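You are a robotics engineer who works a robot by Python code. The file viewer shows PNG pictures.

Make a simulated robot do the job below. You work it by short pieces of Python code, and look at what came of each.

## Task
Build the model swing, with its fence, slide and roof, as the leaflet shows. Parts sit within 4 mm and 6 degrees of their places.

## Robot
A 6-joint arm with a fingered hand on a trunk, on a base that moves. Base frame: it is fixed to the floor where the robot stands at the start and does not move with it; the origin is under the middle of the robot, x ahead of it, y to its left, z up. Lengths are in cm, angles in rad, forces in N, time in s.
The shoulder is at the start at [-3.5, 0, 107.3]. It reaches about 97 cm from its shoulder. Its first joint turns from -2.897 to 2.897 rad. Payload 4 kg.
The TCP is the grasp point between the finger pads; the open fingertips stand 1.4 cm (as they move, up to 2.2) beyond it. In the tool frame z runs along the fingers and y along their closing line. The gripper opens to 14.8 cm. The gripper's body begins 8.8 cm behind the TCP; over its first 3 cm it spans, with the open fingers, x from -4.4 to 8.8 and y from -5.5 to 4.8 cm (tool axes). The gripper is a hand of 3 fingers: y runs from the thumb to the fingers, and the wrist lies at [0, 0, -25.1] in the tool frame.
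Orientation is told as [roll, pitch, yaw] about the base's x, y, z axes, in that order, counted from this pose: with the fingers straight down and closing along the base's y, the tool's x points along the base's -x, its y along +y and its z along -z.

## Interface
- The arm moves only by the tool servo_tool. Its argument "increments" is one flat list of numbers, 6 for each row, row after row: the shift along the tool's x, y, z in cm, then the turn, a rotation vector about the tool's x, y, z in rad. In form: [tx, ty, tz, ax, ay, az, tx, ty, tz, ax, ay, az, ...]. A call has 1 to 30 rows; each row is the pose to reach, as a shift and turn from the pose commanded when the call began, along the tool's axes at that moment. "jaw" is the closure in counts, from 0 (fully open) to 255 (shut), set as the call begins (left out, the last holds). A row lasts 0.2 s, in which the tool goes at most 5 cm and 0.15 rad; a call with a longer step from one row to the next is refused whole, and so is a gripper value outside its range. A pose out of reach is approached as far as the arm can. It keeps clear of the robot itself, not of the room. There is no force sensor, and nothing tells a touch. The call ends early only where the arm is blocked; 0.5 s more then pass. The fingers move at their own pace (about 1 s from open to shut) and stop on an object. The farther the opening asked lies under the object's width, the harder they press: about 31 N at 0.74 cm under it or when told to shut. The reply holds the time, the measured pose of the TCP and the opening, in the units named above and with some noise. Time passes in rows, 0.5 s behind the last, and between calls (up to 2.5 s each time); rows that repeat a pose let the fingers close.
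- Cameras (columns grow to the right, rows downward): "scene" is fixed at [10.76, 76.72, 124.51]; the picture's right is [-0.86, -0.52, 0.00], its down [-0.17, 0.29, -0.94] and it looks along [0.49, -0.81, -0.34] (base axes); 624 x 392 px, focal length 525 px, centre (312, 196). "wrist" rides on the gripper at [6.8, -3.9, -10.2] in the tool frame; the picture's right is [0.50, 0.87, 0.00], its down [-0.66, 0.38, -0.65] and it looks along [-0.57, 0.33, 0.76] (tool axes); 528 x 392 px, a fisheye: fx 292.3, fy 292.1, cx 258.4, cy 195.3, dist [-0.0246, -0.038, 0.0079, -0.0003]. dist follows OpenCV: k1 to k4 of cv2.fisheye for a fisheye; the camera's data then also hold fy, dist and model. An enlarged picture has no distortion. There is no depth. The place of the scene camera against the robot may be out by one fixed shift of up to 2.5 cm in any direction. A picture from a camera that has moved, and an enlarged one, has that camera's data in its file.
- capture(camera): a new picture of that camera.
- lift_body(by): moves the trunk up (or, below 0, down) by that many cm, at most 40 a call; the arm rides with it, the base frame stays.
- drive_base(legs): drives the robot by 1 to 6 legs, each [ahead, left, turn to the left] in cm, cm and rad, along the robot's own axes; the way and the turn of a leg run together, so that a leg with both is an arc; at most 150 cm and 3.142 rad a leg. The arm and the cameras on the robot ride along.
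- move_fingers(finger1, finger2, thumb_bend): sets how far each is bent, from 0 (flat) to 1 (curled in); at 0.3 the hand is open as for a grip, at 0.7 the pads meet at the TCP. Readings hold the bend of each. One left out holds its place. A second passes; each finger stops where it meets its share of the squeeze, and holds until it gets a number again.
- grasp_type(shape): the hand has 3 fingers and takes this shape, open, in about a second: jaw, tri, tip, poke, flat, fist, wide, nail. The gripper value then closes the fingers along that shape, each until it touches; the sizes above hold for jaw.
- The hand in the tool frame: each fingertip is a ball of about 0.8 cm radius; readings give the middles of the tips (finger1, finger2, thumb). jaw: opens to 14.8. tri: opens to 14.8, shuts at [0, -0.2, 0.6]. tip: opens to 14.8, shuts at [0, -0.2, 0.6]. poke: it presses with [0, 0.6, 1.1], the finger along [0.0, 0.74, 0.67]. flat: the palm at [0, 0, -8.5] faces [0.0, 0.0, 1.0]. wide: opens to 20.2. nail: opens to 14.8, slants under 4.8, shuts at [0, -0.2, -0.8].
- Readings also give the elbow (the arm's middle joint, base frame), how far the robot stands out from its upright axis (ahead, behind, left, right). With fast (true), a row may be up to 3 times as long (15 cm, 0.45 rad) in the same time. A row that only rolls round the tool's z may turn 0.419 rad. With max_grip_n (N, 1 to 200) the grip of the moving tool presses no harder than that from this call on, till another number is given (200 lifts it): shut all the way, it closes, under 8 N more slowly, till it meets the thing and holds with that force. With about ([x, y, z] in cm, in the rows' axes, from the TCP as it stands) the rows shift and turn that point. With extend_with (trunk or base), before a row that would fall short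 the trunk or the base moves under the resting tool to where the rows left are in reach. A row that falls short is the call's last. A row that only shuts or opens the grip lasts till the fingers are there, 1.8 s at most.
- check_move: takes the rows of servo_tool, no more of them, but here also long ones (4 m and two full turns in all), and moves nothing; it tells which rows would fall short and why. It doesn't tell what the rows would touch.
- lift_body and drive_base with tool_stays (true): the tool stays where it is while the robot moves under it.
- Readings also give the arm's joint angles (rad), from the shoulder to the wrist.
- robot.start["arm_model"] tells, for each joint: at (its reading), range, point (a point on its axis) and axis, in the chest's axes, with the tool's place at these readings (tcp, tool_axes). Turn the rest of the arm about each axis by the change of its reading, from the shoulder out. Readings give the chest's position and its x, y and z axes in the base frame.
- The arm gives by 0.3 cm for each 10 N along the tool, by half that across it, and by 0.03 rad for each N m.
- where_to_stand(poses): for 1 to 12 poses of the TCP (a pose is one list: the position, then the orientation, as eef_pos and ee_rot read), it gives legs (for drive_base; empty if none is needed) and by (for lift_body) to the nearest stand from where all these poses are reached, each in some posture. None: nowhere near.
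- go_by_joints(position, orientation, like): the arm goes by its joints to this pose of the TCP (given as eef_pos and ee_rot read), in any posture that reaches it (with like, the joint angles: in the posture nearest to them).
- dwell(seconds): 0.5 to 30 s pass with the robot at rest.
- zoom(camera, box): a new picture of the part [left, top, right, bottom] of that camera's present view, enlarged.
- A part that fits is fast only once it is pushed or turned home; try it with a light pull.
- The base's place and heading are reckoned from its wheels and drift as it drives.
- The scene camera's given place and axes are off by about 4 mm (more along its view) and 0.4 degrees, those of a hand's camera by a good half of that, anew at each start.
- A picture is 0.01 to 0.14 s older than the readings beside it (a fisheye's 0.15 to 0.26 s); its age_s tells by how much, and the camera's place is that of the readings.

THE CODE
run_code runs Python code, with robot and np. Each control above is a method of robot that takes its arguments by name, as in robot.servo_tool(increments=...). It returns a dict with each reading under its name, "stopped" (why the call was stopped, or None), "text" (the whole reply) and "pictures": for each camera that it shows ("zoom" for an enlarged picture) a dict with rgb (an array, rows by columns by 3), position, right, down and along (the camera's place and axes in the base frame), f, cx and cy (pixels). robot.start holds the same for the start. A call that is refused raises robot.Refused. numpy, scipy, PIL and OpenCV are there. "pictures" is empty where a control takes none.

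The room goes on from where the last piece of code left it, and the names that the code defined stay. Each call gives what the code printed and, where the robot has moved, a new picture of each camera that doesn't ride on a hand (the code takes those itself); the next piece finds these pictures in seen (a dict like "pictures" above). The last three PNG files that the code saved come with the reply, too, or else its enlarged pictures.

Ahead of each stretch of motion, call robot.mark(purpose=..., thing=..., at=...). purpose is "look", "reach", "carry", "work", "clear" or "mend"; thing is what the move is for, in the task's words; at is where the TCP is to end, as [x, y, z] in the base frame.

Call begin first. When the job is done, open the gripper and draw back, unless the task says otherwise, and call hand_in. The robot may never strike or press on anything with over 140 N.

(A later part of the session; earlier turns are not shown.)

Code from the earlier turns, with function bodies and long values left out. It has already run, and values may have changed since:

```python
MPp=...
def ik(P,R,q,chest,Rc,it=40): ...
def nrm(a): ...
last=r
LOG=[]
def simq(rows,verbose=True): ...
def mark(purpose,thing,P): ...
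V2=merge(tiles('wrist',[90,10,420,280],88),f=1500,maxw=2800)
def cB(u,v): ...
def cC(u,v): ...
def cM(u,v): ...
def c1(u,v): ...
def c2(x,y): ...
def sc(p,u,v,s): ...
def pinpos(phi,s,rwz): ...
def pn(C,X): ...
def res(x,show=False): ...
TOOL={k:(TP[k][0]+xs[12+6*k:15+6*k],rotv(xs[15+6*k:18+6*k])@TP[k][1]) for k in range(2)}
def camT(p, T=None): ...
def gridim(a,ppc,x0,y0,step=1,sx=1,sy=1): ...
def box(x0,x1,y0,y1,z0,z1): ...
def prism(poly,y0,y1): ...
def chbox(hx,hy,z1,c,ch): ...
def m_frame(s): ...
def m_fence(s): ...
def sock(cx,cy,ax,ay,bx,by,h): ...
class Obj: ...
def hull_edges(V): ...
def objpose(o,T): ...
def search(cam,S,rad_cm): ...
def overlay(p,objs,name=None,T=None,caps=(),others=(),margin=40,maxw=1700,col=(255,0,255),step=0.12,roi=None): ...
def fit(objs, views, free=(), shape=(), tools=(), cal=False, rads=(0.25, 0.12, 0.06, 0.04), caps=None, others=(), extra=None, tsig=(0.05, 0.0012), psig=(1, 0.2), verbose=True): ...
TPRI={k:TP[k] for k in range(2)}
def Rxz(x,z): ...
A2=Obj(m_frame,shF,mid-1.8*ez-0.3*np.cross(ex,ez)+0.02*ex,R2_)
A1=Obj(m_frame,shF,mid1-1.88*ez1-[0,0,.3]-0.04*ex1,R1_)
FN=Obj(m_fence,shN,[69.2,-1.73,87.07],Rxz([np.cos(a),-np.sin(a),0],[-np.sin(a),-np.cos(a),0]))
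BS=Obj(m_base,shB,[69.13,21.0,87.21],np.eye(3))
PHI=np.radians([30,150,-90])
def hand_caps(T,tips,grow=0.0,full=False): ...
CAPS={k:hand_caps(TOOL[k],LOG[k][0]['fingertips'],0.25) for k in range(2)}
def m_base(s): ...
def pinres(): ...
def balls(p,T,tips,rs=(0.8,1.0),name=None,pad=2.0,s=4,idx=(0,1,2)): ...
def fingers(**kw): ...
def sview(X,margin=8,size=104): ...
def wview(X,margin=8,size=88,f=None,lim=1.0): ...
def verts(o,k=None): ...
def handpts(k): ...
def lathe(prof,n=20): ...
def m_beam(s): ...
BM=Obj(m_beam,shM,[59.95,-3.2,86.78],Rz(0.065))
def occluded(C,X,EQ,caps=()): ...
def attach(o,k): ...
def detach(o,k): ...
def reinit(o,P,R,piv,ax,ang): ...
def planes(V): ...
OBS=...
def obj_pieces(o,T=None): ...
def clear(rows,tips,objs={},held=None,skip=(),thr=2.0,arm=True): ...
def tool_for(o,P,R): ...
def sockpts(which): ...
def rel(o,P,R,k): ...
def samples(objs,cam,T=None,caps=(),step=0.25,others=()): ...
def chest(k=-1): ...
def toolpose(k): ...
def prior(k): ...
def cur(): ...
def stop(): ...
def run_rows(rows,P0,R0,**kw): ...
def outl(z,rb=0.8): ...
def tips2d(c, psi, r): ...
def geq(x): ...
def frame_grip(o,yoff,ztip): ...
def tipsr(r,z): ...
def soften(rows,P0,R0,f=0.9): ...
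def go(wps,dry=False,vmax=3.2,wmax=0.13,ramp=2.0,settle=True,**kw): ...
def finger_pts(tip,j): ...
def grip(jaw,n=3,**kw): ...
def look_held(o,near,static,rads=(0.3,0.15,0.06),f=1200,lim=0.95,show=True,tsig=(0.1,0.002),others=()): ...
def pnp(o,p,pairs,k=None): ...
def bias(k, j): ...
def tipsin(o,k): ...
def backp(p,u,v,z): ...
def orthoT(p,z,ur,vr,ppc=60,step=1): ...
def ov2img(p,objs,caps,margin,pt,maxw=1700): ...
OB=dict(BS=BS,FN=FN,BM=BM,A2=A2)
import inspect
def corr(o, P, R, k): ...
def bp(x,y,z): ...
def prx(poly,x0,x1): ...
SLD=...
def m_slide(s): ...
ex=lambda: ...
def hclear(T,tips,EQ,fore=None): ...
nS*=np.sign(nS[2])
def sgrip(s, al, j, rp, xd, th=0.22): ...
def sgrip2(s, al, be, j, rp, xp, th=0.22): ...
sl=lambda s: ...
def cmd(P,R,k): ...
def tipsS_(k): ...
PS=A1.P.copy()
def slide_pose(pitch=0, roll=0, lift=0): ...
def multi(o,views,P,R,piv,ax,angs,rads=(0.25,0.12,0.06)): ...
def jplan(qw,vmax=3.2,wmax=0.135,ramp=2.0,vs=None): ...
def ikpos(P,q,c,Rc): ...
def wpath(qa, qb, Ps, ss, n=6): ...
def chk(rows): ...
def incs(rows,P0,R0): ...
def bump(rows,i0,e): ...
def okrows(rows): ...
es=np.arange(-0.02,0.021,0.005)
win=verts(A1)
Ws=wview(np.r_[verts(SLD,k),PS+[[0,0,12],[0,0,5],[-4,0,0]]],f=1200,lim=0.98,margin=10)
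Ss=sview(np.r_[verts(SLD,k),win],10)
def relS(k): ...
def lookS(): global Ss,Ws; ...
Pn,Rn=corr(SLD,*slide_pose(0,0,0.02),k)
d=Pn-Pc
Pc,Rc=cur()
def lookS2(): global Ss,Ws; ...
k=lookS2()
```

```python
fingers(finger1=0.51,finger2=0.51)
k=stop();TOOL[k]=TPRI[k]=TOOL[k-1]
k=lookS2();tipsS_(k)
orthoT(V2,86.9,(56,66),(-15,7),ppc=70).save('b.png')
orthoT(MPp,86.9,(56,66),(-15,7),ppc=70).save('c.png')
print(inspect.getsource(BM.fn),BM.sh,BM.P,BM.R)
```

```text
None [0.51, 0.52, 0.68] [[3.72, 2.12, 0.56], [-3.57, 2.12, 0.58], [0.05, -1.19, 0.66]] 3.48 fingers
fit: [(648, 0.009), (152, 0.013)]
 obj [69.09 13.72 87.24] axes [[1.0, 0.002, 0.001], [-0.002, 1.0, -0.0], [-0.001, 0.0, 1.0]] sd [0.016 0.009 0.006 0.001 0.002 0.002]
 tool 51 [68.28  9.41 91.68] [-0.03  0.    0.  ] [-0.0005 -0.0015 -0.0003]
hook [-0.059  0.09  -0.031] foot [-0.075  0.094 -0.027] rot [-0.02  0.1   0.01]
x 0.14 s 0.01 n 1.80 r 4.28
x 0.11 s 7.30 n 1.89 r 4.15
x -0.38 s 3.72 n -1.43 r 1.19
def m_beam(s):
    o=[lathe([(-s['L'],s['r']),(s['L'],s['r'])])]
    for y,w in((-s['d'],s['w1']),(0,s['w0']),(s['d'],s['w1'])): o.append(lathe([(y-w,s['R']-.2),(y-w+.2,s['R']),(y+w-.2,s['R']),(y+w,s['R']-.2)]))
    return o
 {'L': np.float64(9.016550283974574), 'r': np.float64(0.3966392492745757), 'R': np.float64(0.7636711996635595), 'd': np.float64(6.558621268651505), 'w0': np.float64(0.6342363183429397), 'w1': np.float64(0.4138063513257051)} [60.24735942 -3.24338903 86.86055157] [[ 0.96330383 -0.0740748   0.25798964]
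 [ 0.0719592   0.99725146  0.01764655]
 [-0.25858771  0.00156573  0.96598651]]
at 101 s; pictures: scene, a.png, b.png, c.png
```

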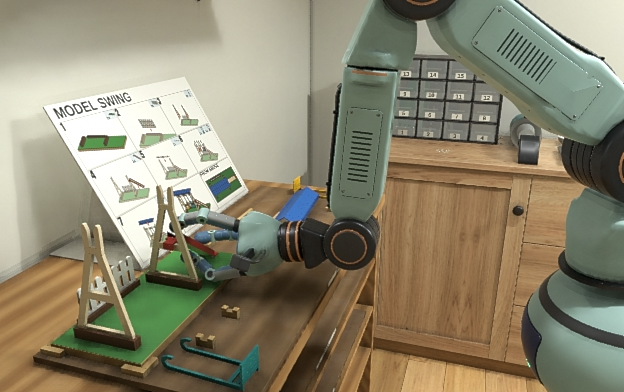

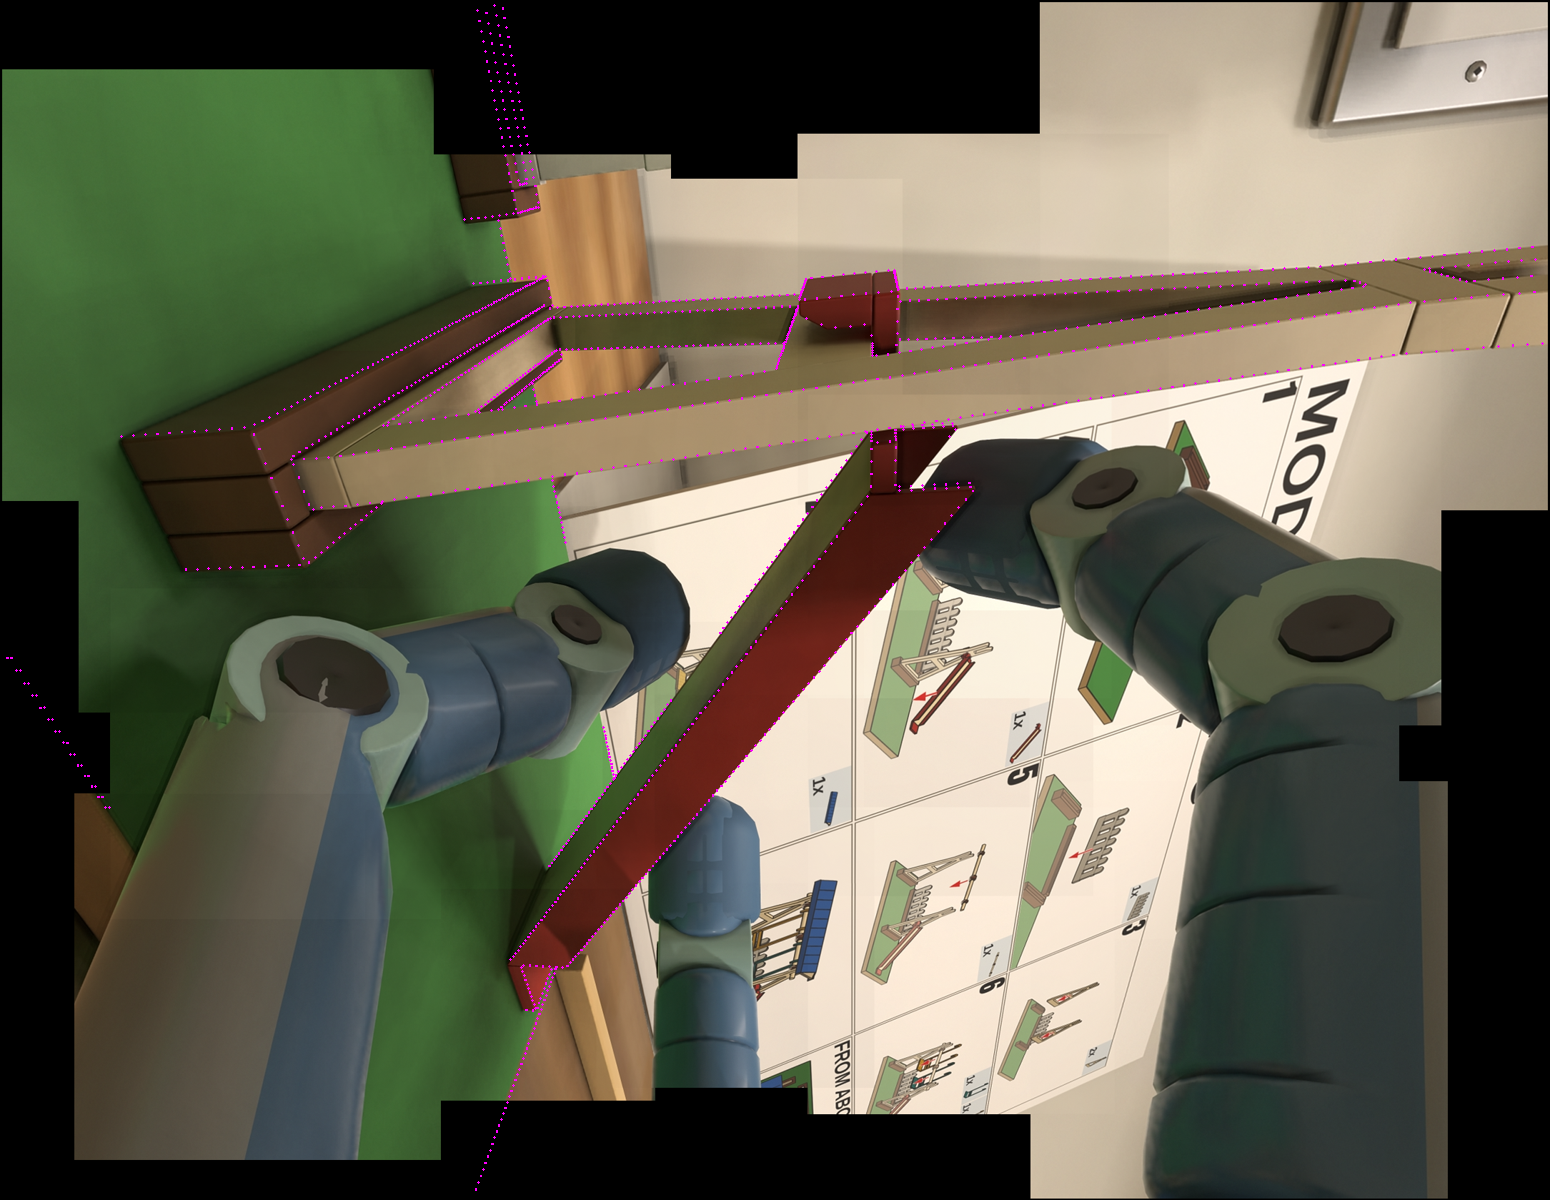

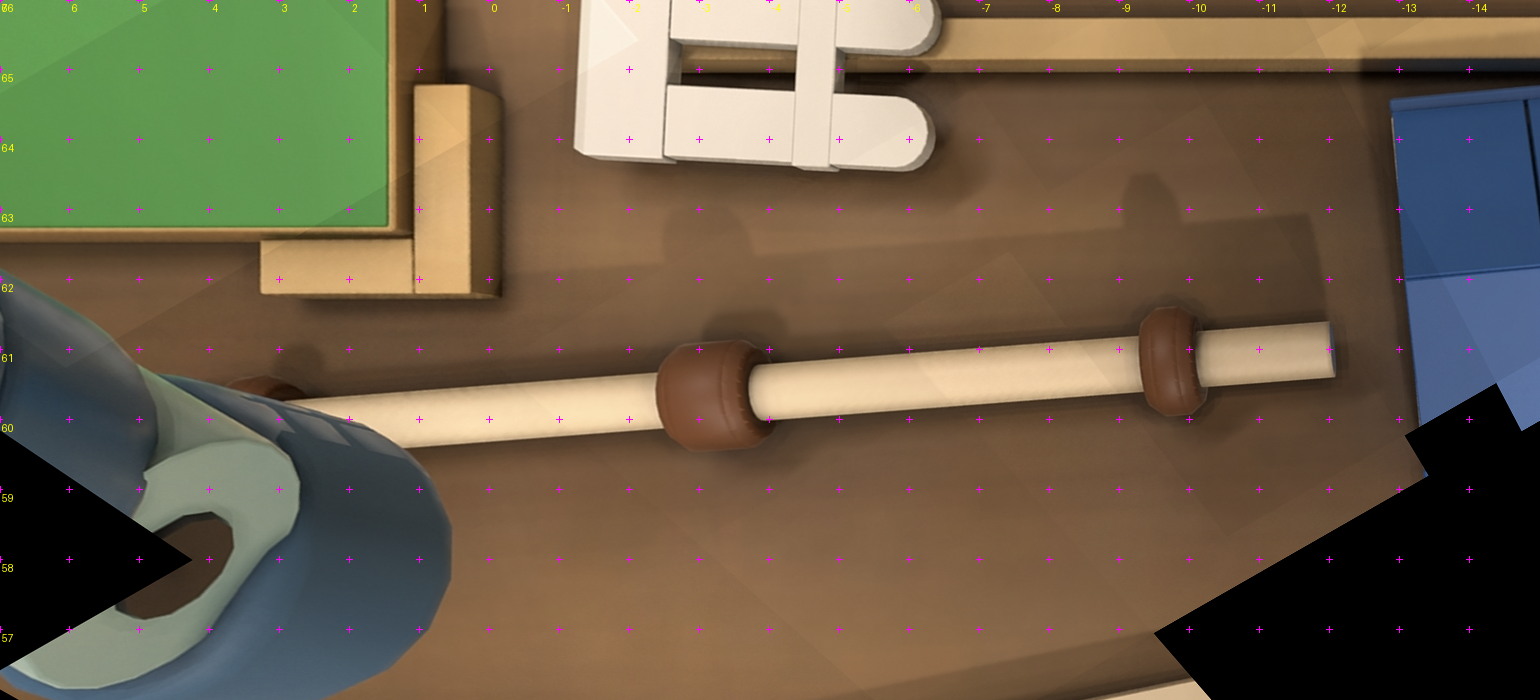

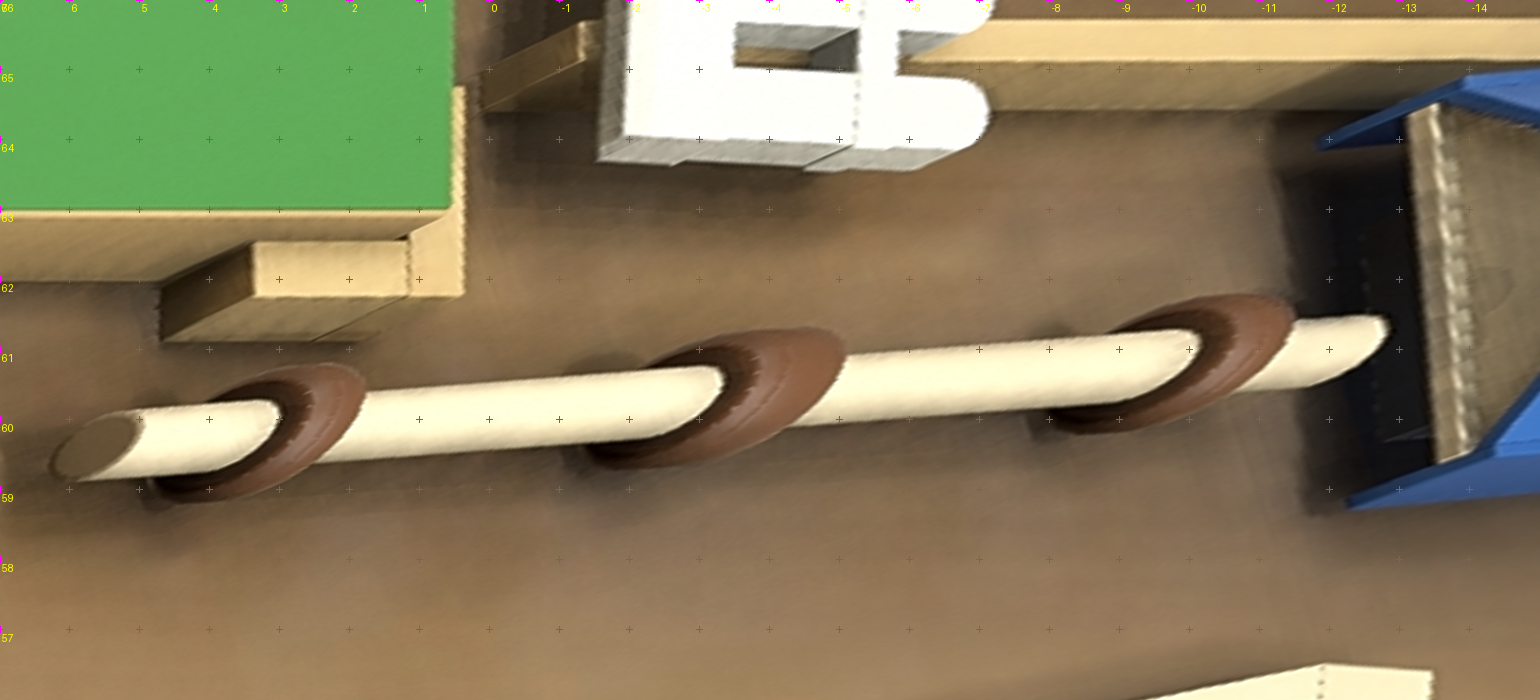

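```python
OB['SLD']=SLD;OBS.pop('slide',None)
OBS['stop']=[box(61.8,64.8,0.3,1.1,86,86.9),box(61.8,62.6,1.1,3.3,86,86.9)]
def Rfin(j,d,z):
    # tool rotation with finger j pointing along d, tool z along z
    z=nrm(np.array(z,float));d=nrm(np.array(d,float)-z*(z@d));e=np.array([np.cos(PHI[j]),np.sin(PHI[j]),0])
    return np.array([d,np.cross(z,d),z]).T@np.array([e,np.cross([0,0,1],e),[0,0,1]])
bd=BM.R[:,1]*[1,1,0];bn=nrm(np.cross(bd,[0,0,1]));print(bn)
Rb=Rfin(0,bn,[0,0,-1]);Pb=np.array([*(BM.P-0.28*bn)[:2],87.63])
c0,Rc0=chest();q0=np.array(last['joint angles']);P0,R0=cur();nW=SLD.R@nS
qa,_=ik(P0,R0,q0,c0,Rc0)
Pr1=P0+0.3*nW-0.3*R0[:,2];Pr2=P0+0.35*nW-3.0*R0[:,2]
qr1,_=ik(Pr1,R0,qa,c0,Rc0);qr2,_=ik(Pr2,R0,qa,c0,Rc0)
qd,e2=ik(Pb+[0,0,3.6],Rb,[-0.1,0.5,0,2,0,0.7,0.3],c0,Rc0);qc,_=ik(Pb+[0,0,5.5],Rb,qd,c0,Rc0);print(qd.round(2),e2)
mid=wpath(qr2,qc,[Pr2,(63.3,6,95),(60.5,1,96),Pb+[0,0,5.5]],[0,0.25,0.7,1])
rows,Qd=jplan([qa,qr1,qr2]+mid+[qd],vs=[0.4,1.3]+[3.2]*len(mid)+[1.2],wmax=0.14);rows=soften(rows,P0,R0)
qs,em,mg=simq(rows)
tipsH=np.array(last['fingertips'])
clear(rows,tipsH,OB,thr=2);clear(rows[6:],tipsH,OB,thr=3)
i0=int(np.abs(Qd[:,5]).argmin());print(Qd[:,5].round(2))
for e0 in es[::2]: print('%6.3f'%e0,''.join('#' if okrows(bump(rows,i0,(e0,e1))) else '.' for e1 in es))
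```

```text
[ 0.99725268  0.07407489 -0.        ]
[-0.08  0.39  0.    1.77 -0.02  0.82  1.06] 1.519449523497367e-06
rows 20 ikerr 0.00 margins [2.48 1.38 0.17 2.58 0.61 1.94] max dq [0.04 0.11 0.1  0.03 0.23 0.05] qend [-0.08  0.39  0.    1.77 -0.02  0.82  1.06]
clearance: {('tray', 'hand'): (1.72, 0, 'f2.0'), ('plate', 'hand'): (0.59, 0, 'f2.0'), ('BS', 'hand'): (0.38, 0, 'f2.0'), ('BM', 'hand'): (1.51, 0, 'palm'), ('A1', 'hand'): (0.78, 0, 'f2.0'), ('SLD', 'hand'): (0.12, 2, 'f2.2')}
clearance: {('plate', 'hand'): (2.56, 13, 'f2.2'), ('BS', 'hand'): (2.67, 12, 'f2.2'), ('BM', 'hand'): (2.22, 13, 'f2.2'), ('rails', 'hand'): (2.97, 13, 'f0.2'), ('stop', 'hand'): (2.87, 13, 'f2.2')}
[-1.36 -1.37 -1.38 -1.39 -1.32 -1.13 -0.92 -0.71 -0.49 -0.26 -0.05  0.14  0.32  0.5   0.66  0.79  0.84  0.83  0.82]
-0.020 .......##
-0.010 ....#####
 0.000 ..######.
 0.010 ######...
 0.020 ###......
at 101 s; pictures: scene
```

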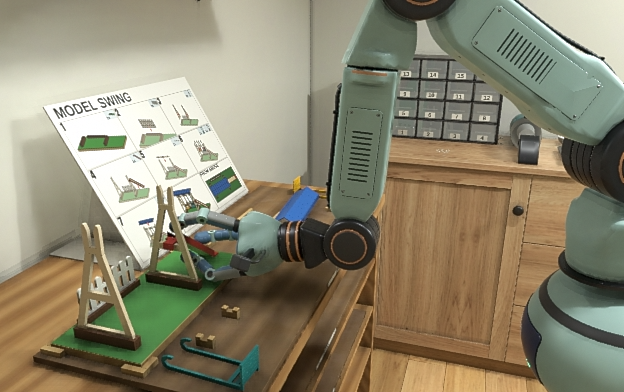

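```python
Pr1=P0+0.15*nW-0.4*R0[:,2];Pr2=P0+0.15*nW-3.0*R0[:,2]
qr1,_=ik(Pr1,R0,qa,c0,Rc0);qr2,_=ik(Pr2,R0,qa,c0,Rc0)
mid=wpath(qr2,qc,[Pr2,(63.3,6,95),(60.5,1,96),Pb+[0,0,5.5]],[0,0.25,0.7,1])
rows,Qd=jplan([qa,qr1,qr2]+mid+[qd],vs=[0.4,1.0]+[3.2]*len(mid)+[1.2],wmax=0.125);rows=soften(rows,P0,R0)
qs,em,mg=simq(rows);clear(rows,tipsH,{'SLD':SLD},thr=1)
i0=int(np.abs(Qd[:,5]).argmin())
def centre(rows,i0):
    ok=[e for e in es if okrows(bump(rows,i0,(0,e)))];ok0=[e for e in es if okrows(bump(rows,i0,(e,0)))];print(np.round(ok,3),np.round(ok0,3))
    e=(0,np.mean(ok)) if len(ok)<=len(ok0) else (np.mean(ok0),0)
    rr=bump(rows,i0,e);assert okrows(rr);return rr
rows2=centre(rows,i0)
mark('reach','beam',Pb)
r=run_rows(rows2,P0,R0);print(np.round(last['joint angles'],2))
k=stop()
Ws=wview(np.r_[verts(BM),[[64,2,87]]],f=1200,lim=0.98,margin=10);Ss=sview(np.r_[verts(SLD),win,verts(A2)],10)
fit([SLD,A1,BS,A2,FN],[Ss],free=[SLD,A1,A2],rads=(0.2,0.1,0.05),caps=CAPS,psig=(0.1,0.02));relS(k)
fit([BM,BS],[Ws],free=[],tools=[k],rads=(0.3,0.15,0.06),caps=CAPS,tsig=(0.1,0.003))
overlay(Ss,[SLD,A1,A2,BS],'b.png',caps=CAPS[k],margin=100);overlay(Ws,[BM,BS],'a.png',caps=CAPS[k],margin=100)
```

```text
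rows 21 ikerr 0.00 margins [2.48 1.38 0.17 2.58 0.6  1.94] max dq [0.03 0.11 0.09 0.03 0.2  0.04] qend [-0.08  0.39  0.    1.77 -0.02  0.82  1.06]
clearance: {('plate', 'hand'): (0.58, 0, 'f2.0'), ('SLD', 'hand'): (0.25, 1, 'f0.2')}
[-0.01  -0.005  0.     0.005  0.01 ] [-0.01  -0.005  0.     0.005  0.01   0.015]
t 105.7 at [59.98 -3.43 91.28] err [ 0.01 -0.17  0.05] [-0.002  0.013  0.004] w 3.49 bend [0.51, 0.51, 0.68] chest z 107.79
[-0.07  0.39  0.    1.75 -0.02  0.84  1.05]
fit: [(1809, 0.008)]
 obj [69.1  13.67 87.22] axes [[1.0, 0.002, -0.0], [-0.002, 1.0, -0.004], [0.0, 0.004, 1.0]] sd [0.048 0.073 0.039 0.001 0.003 0.002]
 obj [69.17 13.62 87.27] axes [[1.0, 0.0, 0.004], [-0.0, 1.0, -0.008], [-0.004, 0.008, 1.0]] sd [0.041 0.057 0.035 0.003 0.002 0.002]
 obj [69.12 28.65 87.29] axes [[1.0, -0.0, 0.004], [0.0, 1.0, -0.002], [-0.004, 0.002, 1.0]] sd [0.04  0.041 0.035 0.002 0.002 0.002]
hook [-0.04   0.024 -0.056] foot [-0.061  0.051 -0.01 ] rot [-0.23  0.17  0.02]
fit: [(193, 0.005)]
 tool 52 [60.03 -3.28 91.45] [0.05 0.16 0.17] [-0.0026 -0.0005 -0.0023]
at 106 s; pictures: scene, b.png, a.png
```

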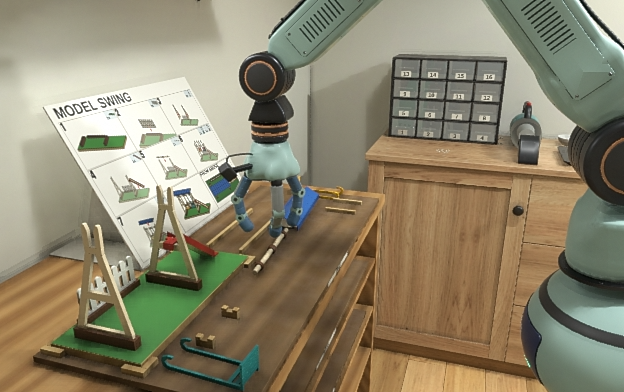

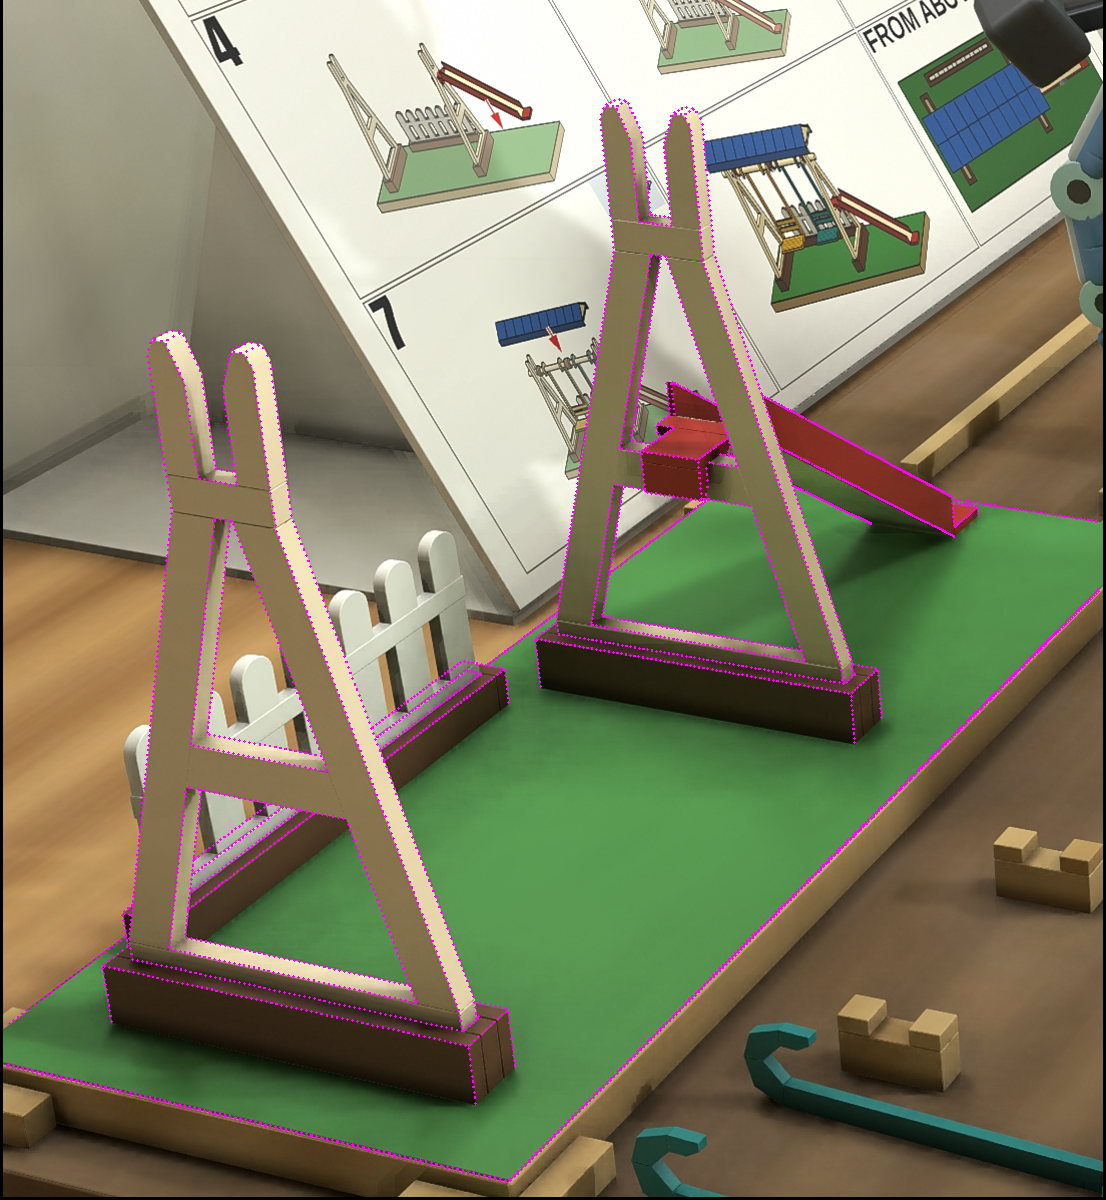

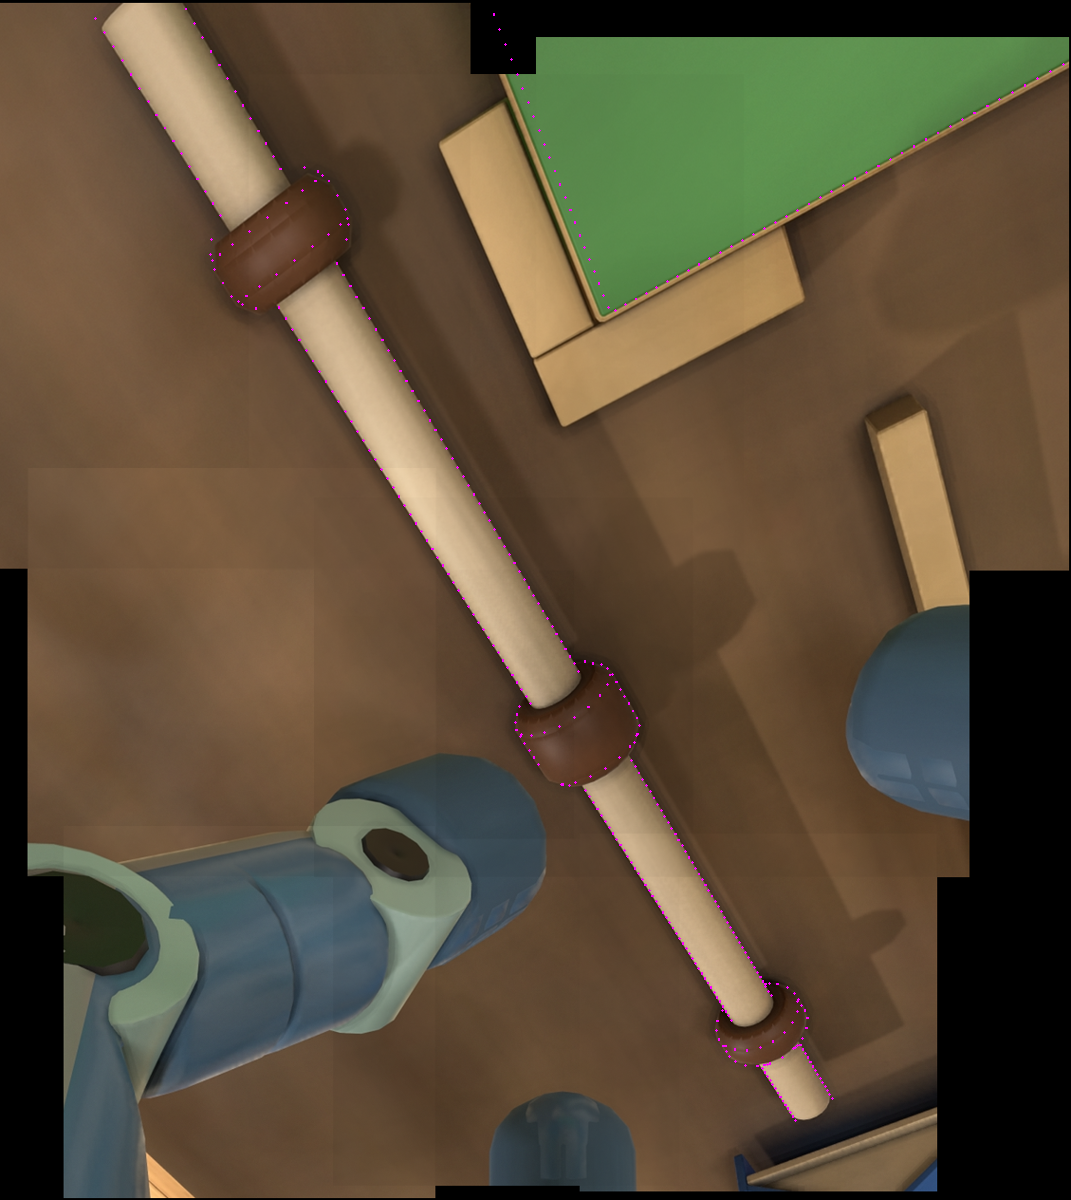

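```python
Sb=sview(np.r_[verts(BM),[[64,2,87]]],10)
print(BM.P,TPRI[k][0])
Bc=Obj(lambda s:[box(s['u0'],s['u0']+5,s['v0'],s['v0']+6,87.23,87.27)],dict(u0=62.6,v0=1.2),np.zeros(3),np.eye(3))
fit([BM,Bc],[Ws,Sb],free=[BM],shape=[(Bc.sh,'u0'),(Bc.sh,'v0')],tools=[k],rads=(0.25,0.12,0.06),caps=CAPS,tsig=(0.1,0.004),extra=lambda:[(BM.P[2]-86.86)/0.02,BM.R[2,1]/0.002])
overlay(Sb,[BM,Bc],'b.png',caps=CAPS[k],margin=100);overlay(Ws,[BM,Bc],'a.png',caps=CAPS[k],margin=100)
print(BS.P,BS.R)
```

```text
[60.24735942 -3.24338903 86.86055157] [59.97668678 -3.43336727 91.27886926]
fit: [(210, 0.005), (241, 0.007)]
 obj [60.35 -3.27 86.83] axes [[0.949, 0.073, -0.308], [-0.076, 0.997, 0.0], [0.307, 0.023, 0.951]] sd [0.009 0.019 0.011 0.004 0.048 0.001]
 shape {'u00': np.float64(62.668), 'v01': np.float64(1.209)}
 tool 52 [60.15 -3.28 91.47] [0.17 0.15 0.19] [-0.0015 -0.0007 -0.001 ]
[69.10344427 21.14987827 87.27164976] [[ 0.99999404 -0.0018887  -0.0028905 ]
 [ 0.00188894  0.99999821  0.00007831]
 [ 0.00289035 -0.00008377  0.99999582]]
at 106 s; pictures: b.png, a.png
```

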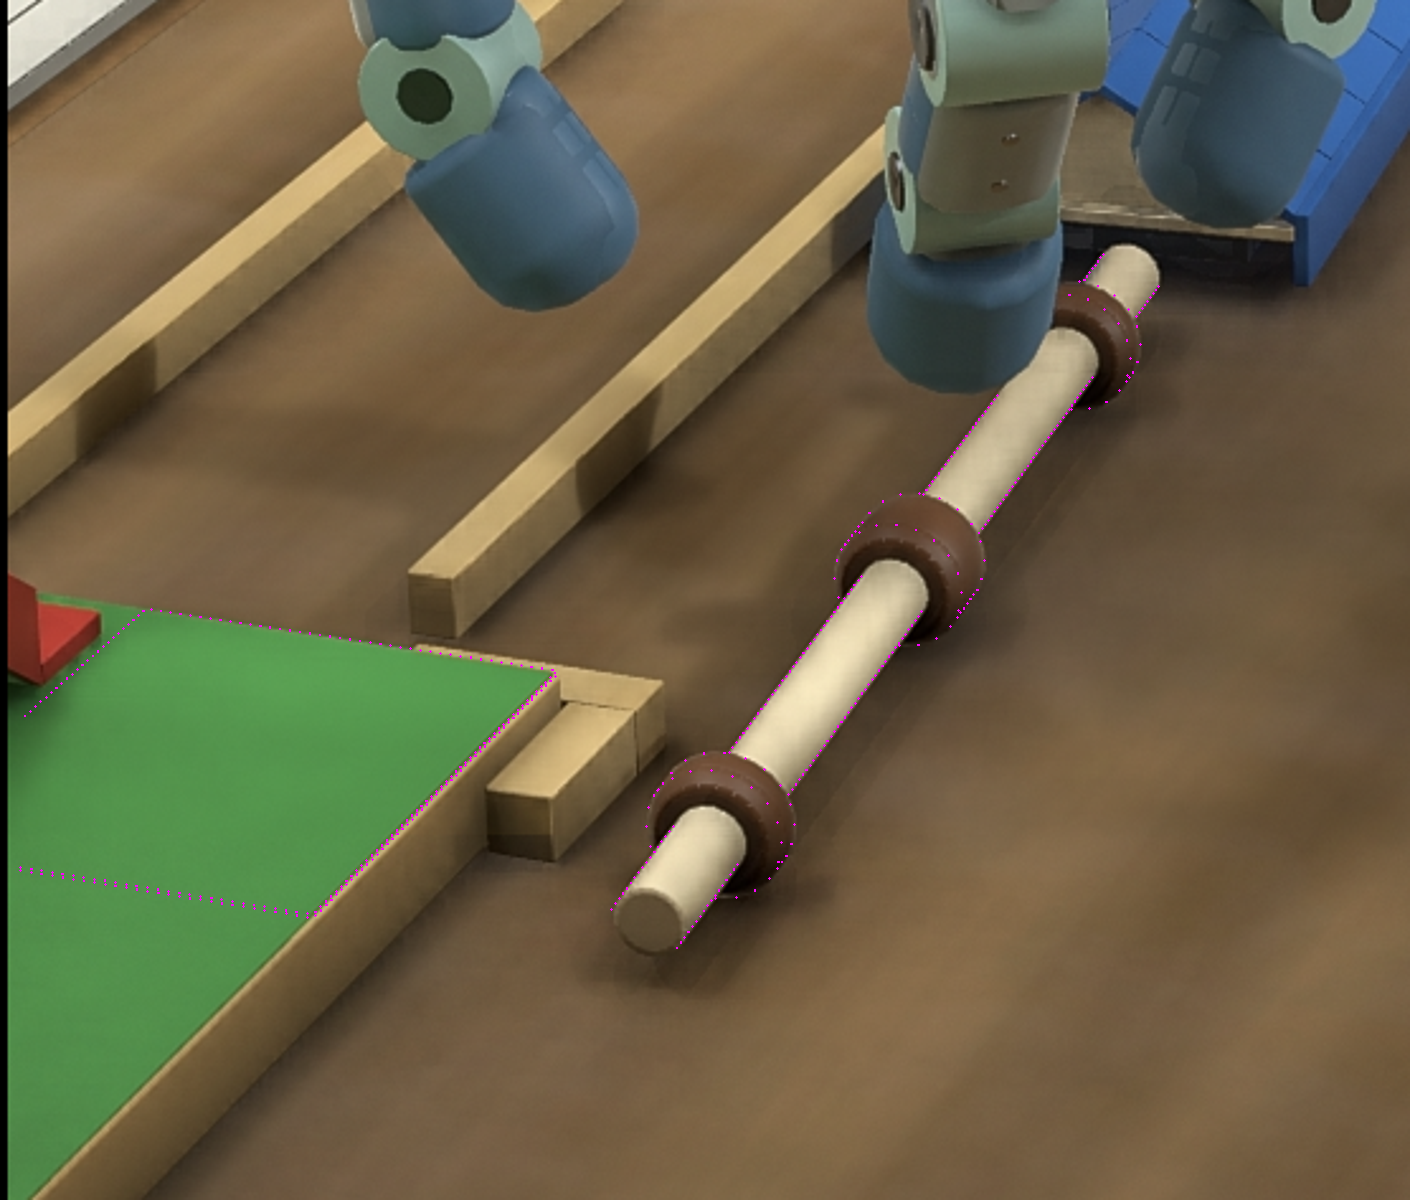

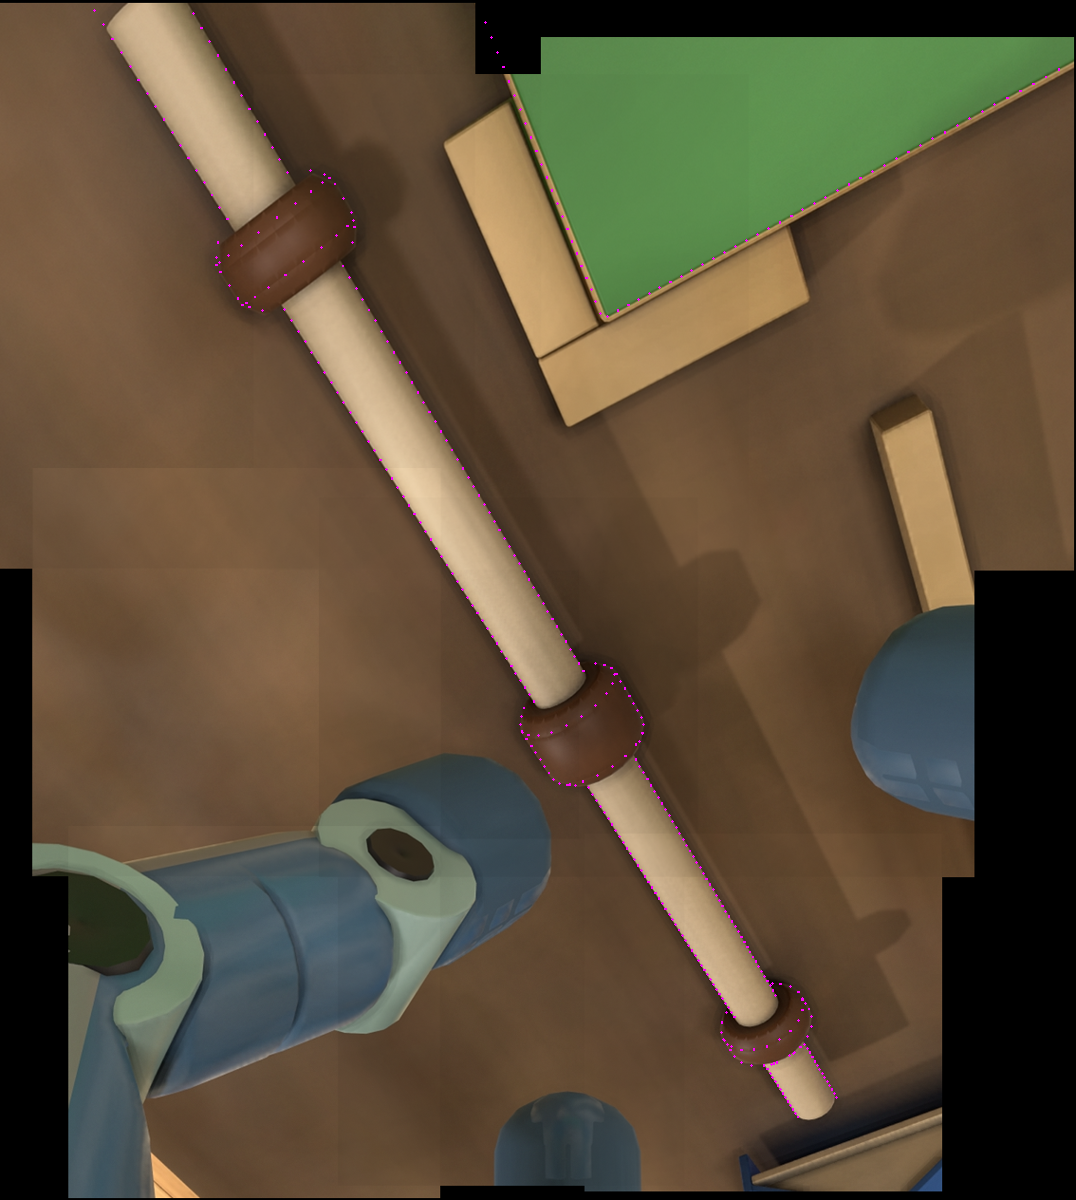

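```python
bd=BM.R[:,1]*[1,1,0];bn=nrm(np.cross(bd,[0,0,1]))
Rb=Rfin(0,bn,[0,0,-1]);Pb=np.array([*(BM.P-0.28*bn)[:2],87.62])
Pn,Rn=cmd(Pb+[0,0,0.3],Rb,k)
go([(Pn+[0,0,1.2],Rn,0.6),(Pn,Rn,0.4)],jaw=176)
def lookB(free=True,held=False):
    global Ws,Ss
    k=stop()
    Ws=wview(np.r_[verts(BM,k),[[64,2,87]]],f=1200,lim=0.98,margin=10);Ss=sview(np.r_[verts(BM,k),[[64,2,87],[60,-3,90]]],10)
    fit([BM,Bc],[Ws,Ss],free=[BM] if free else [],tools=[k],rads=(0.25,0.12,0.06),caps=CAPS,tsig=(0.1,0.004),extra=None if held else lambda:[(BM.P[2]-86.84)/0.02,BM.R[2,1]/0.002])
    overlay(Ss,[BM],'b.png',caps=CAPS[k],margin=100);overlay(Ws,[BM],'a.png',caps=CAPS[k],margin=100)
    P,R=objpose(BM,TOOL[k]);y=R[:,1];x=nrm(np.cross(y,-TOOL[k][1][:,2]));z=np.cross(x,y)
    for t in LOG[k][0]['fingertips']:
        X=TOOL[k][0]+TOOL[k][1]@np.array(t)-P;print('tip x %.2f y %.2f z %.2f r %.2f'%(X@x,X@y,X@z,np.hypot(t[0],t[1])))
    return k
k=lookB()
```

```text
rows 11 ikerr 0.00 margins [2.79 1.62 0.78 2.84 1.16 1.94] max dq [0.   0.01 0.01 0.   0.02 0.01] qend [-0.07  0.44  0.    1.78 -0.02  0.75  1.06]
t 108.2 at [59.83 -3.44 87.82] err [-0.24 -0.15 -0.1 ] [ 0.004 -0.004 -0.007] w 4.5 bend [0.58, 0.58, 0.58] chest z 107.79
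fit: [(198, 0.002), (167, 0.007)]
 obj [60.33 -3.22 86.85] axes [[0.937, 0.072, -0.342], [-0.076, 0.997, 0.001], [0.341, 0.025, 0.94]] sd [0.013 0.019 0.013 0.005 0.061 0.002]
 tool 53 [59.96 -3.27 87.73] [ 0.13  0.16 -0.09] [-0.0031  0.      0.0007]
tip x 2.67 y 0.06 z 0.29 r 3.04
tip x -1.97 y -2.73 z 0.30 r 3.14
tip x -1.85 y 2.69 z 0.30 r 3.09
at 108 s; pictures: scene, b.png, a.png
```

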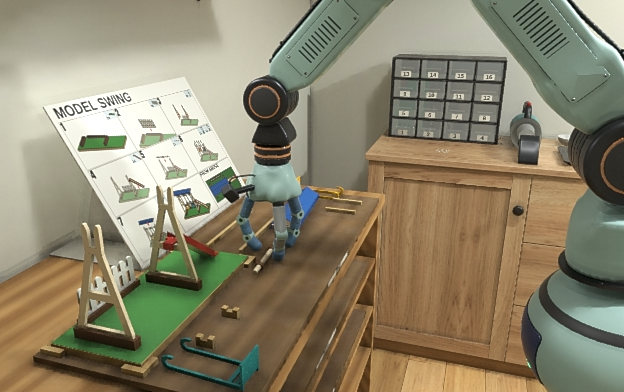

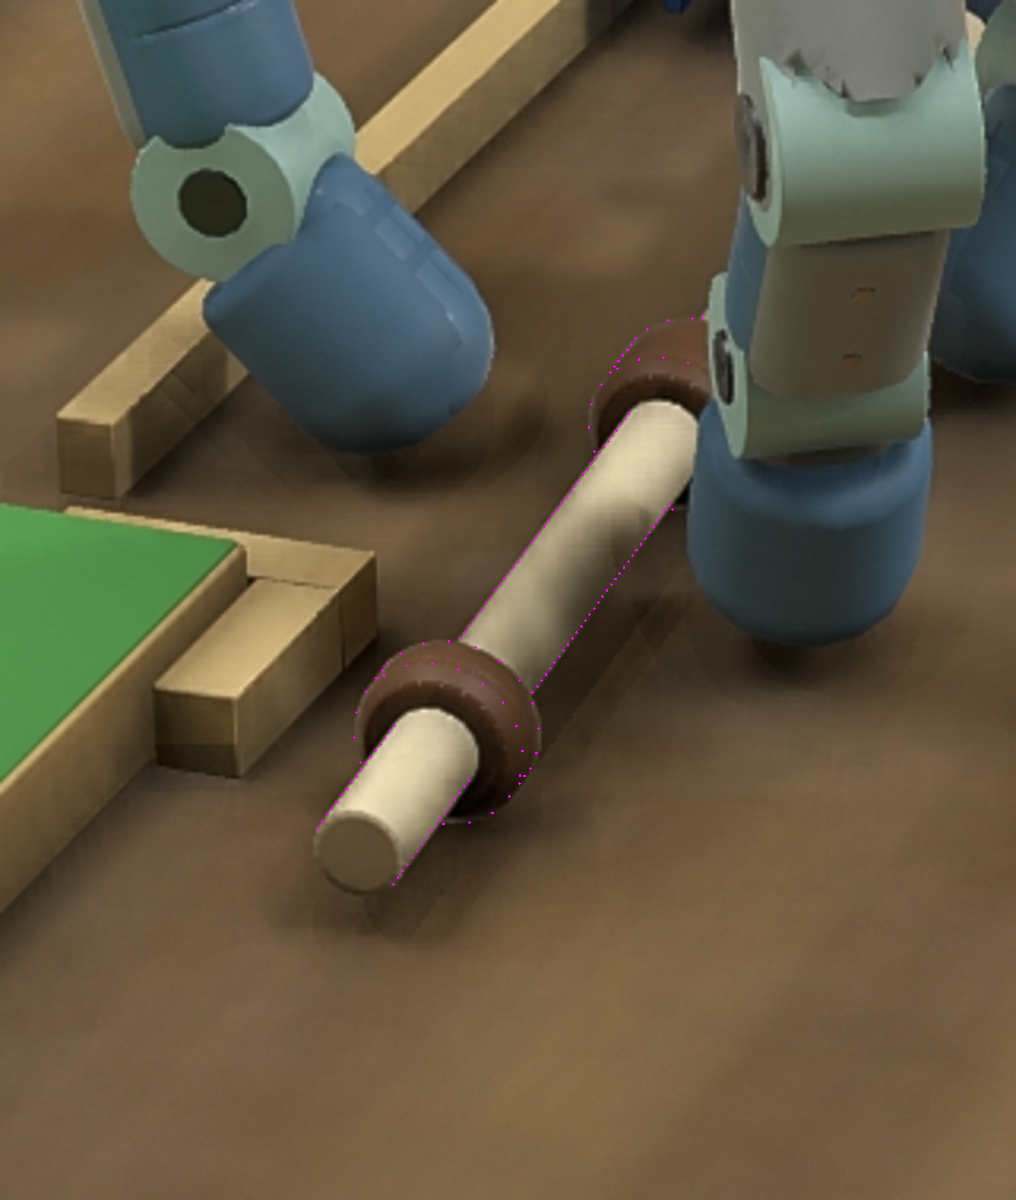

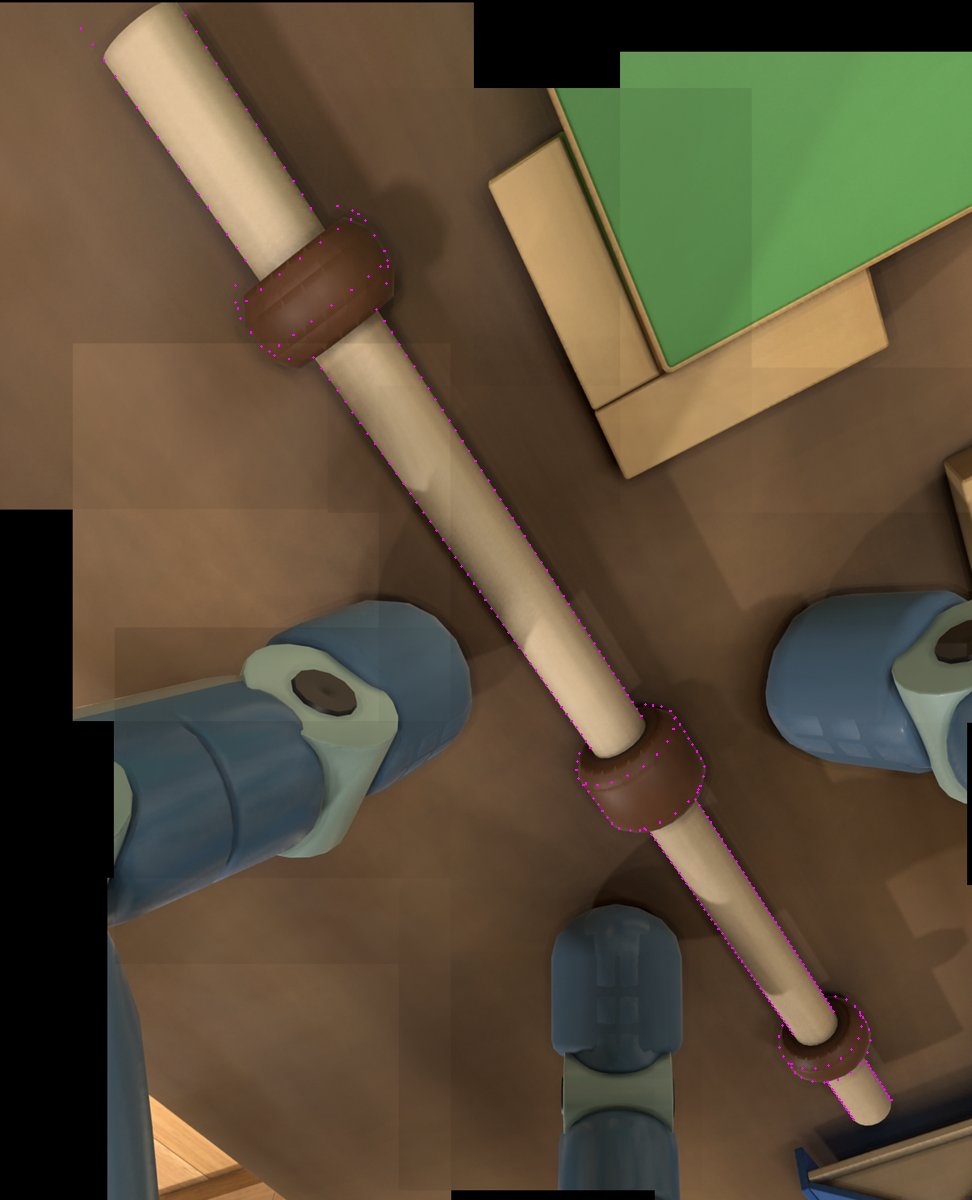

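```python
Pc,Rc=cur()
rows=[(Pc+[0.06,0,-0.12],Rc),(Pc+[0.08,0,-0.16],Rc)]+[(Pc+[0.08,0,-0.16],Rc)]*5
r=run_rows(rows,Pc,Rc,jaw=229,max_grip_n=6)
k=lookB(held=True)
```

```text
t 109.7 at [59.93 -3.38 87.65] err [-0.11 -0.1   0.08] [ 0.003 -0.    -0.001] w 1.79 bend [0.66, 0.69, 0.65] chest z 107.79
fit: [(153, 0.002), (147, 0.007)]
 obj [60.3  -3.12 86.92] axes [[0.902, 0.054, -0.429], [-0.056, 0.998, 0.007], [0.428, 0.018, 0.903]] sd [0.021 0.023 0.03  0.011 0.161 0.002]
 tool 54 [60.03 -3.32 87.66] [0.1  0.06 0.01] [0.0014 0.0009 0.0006]
tip x 1.34 y -0.17 z 0.07 r 1.61
tip x -0.97 y -1.13 z 0.34 r 1.17
tip x -1.02 y 1.00 z 0.33 r 1.40
at 110 s; pictures: scene, b.png, a.png
```

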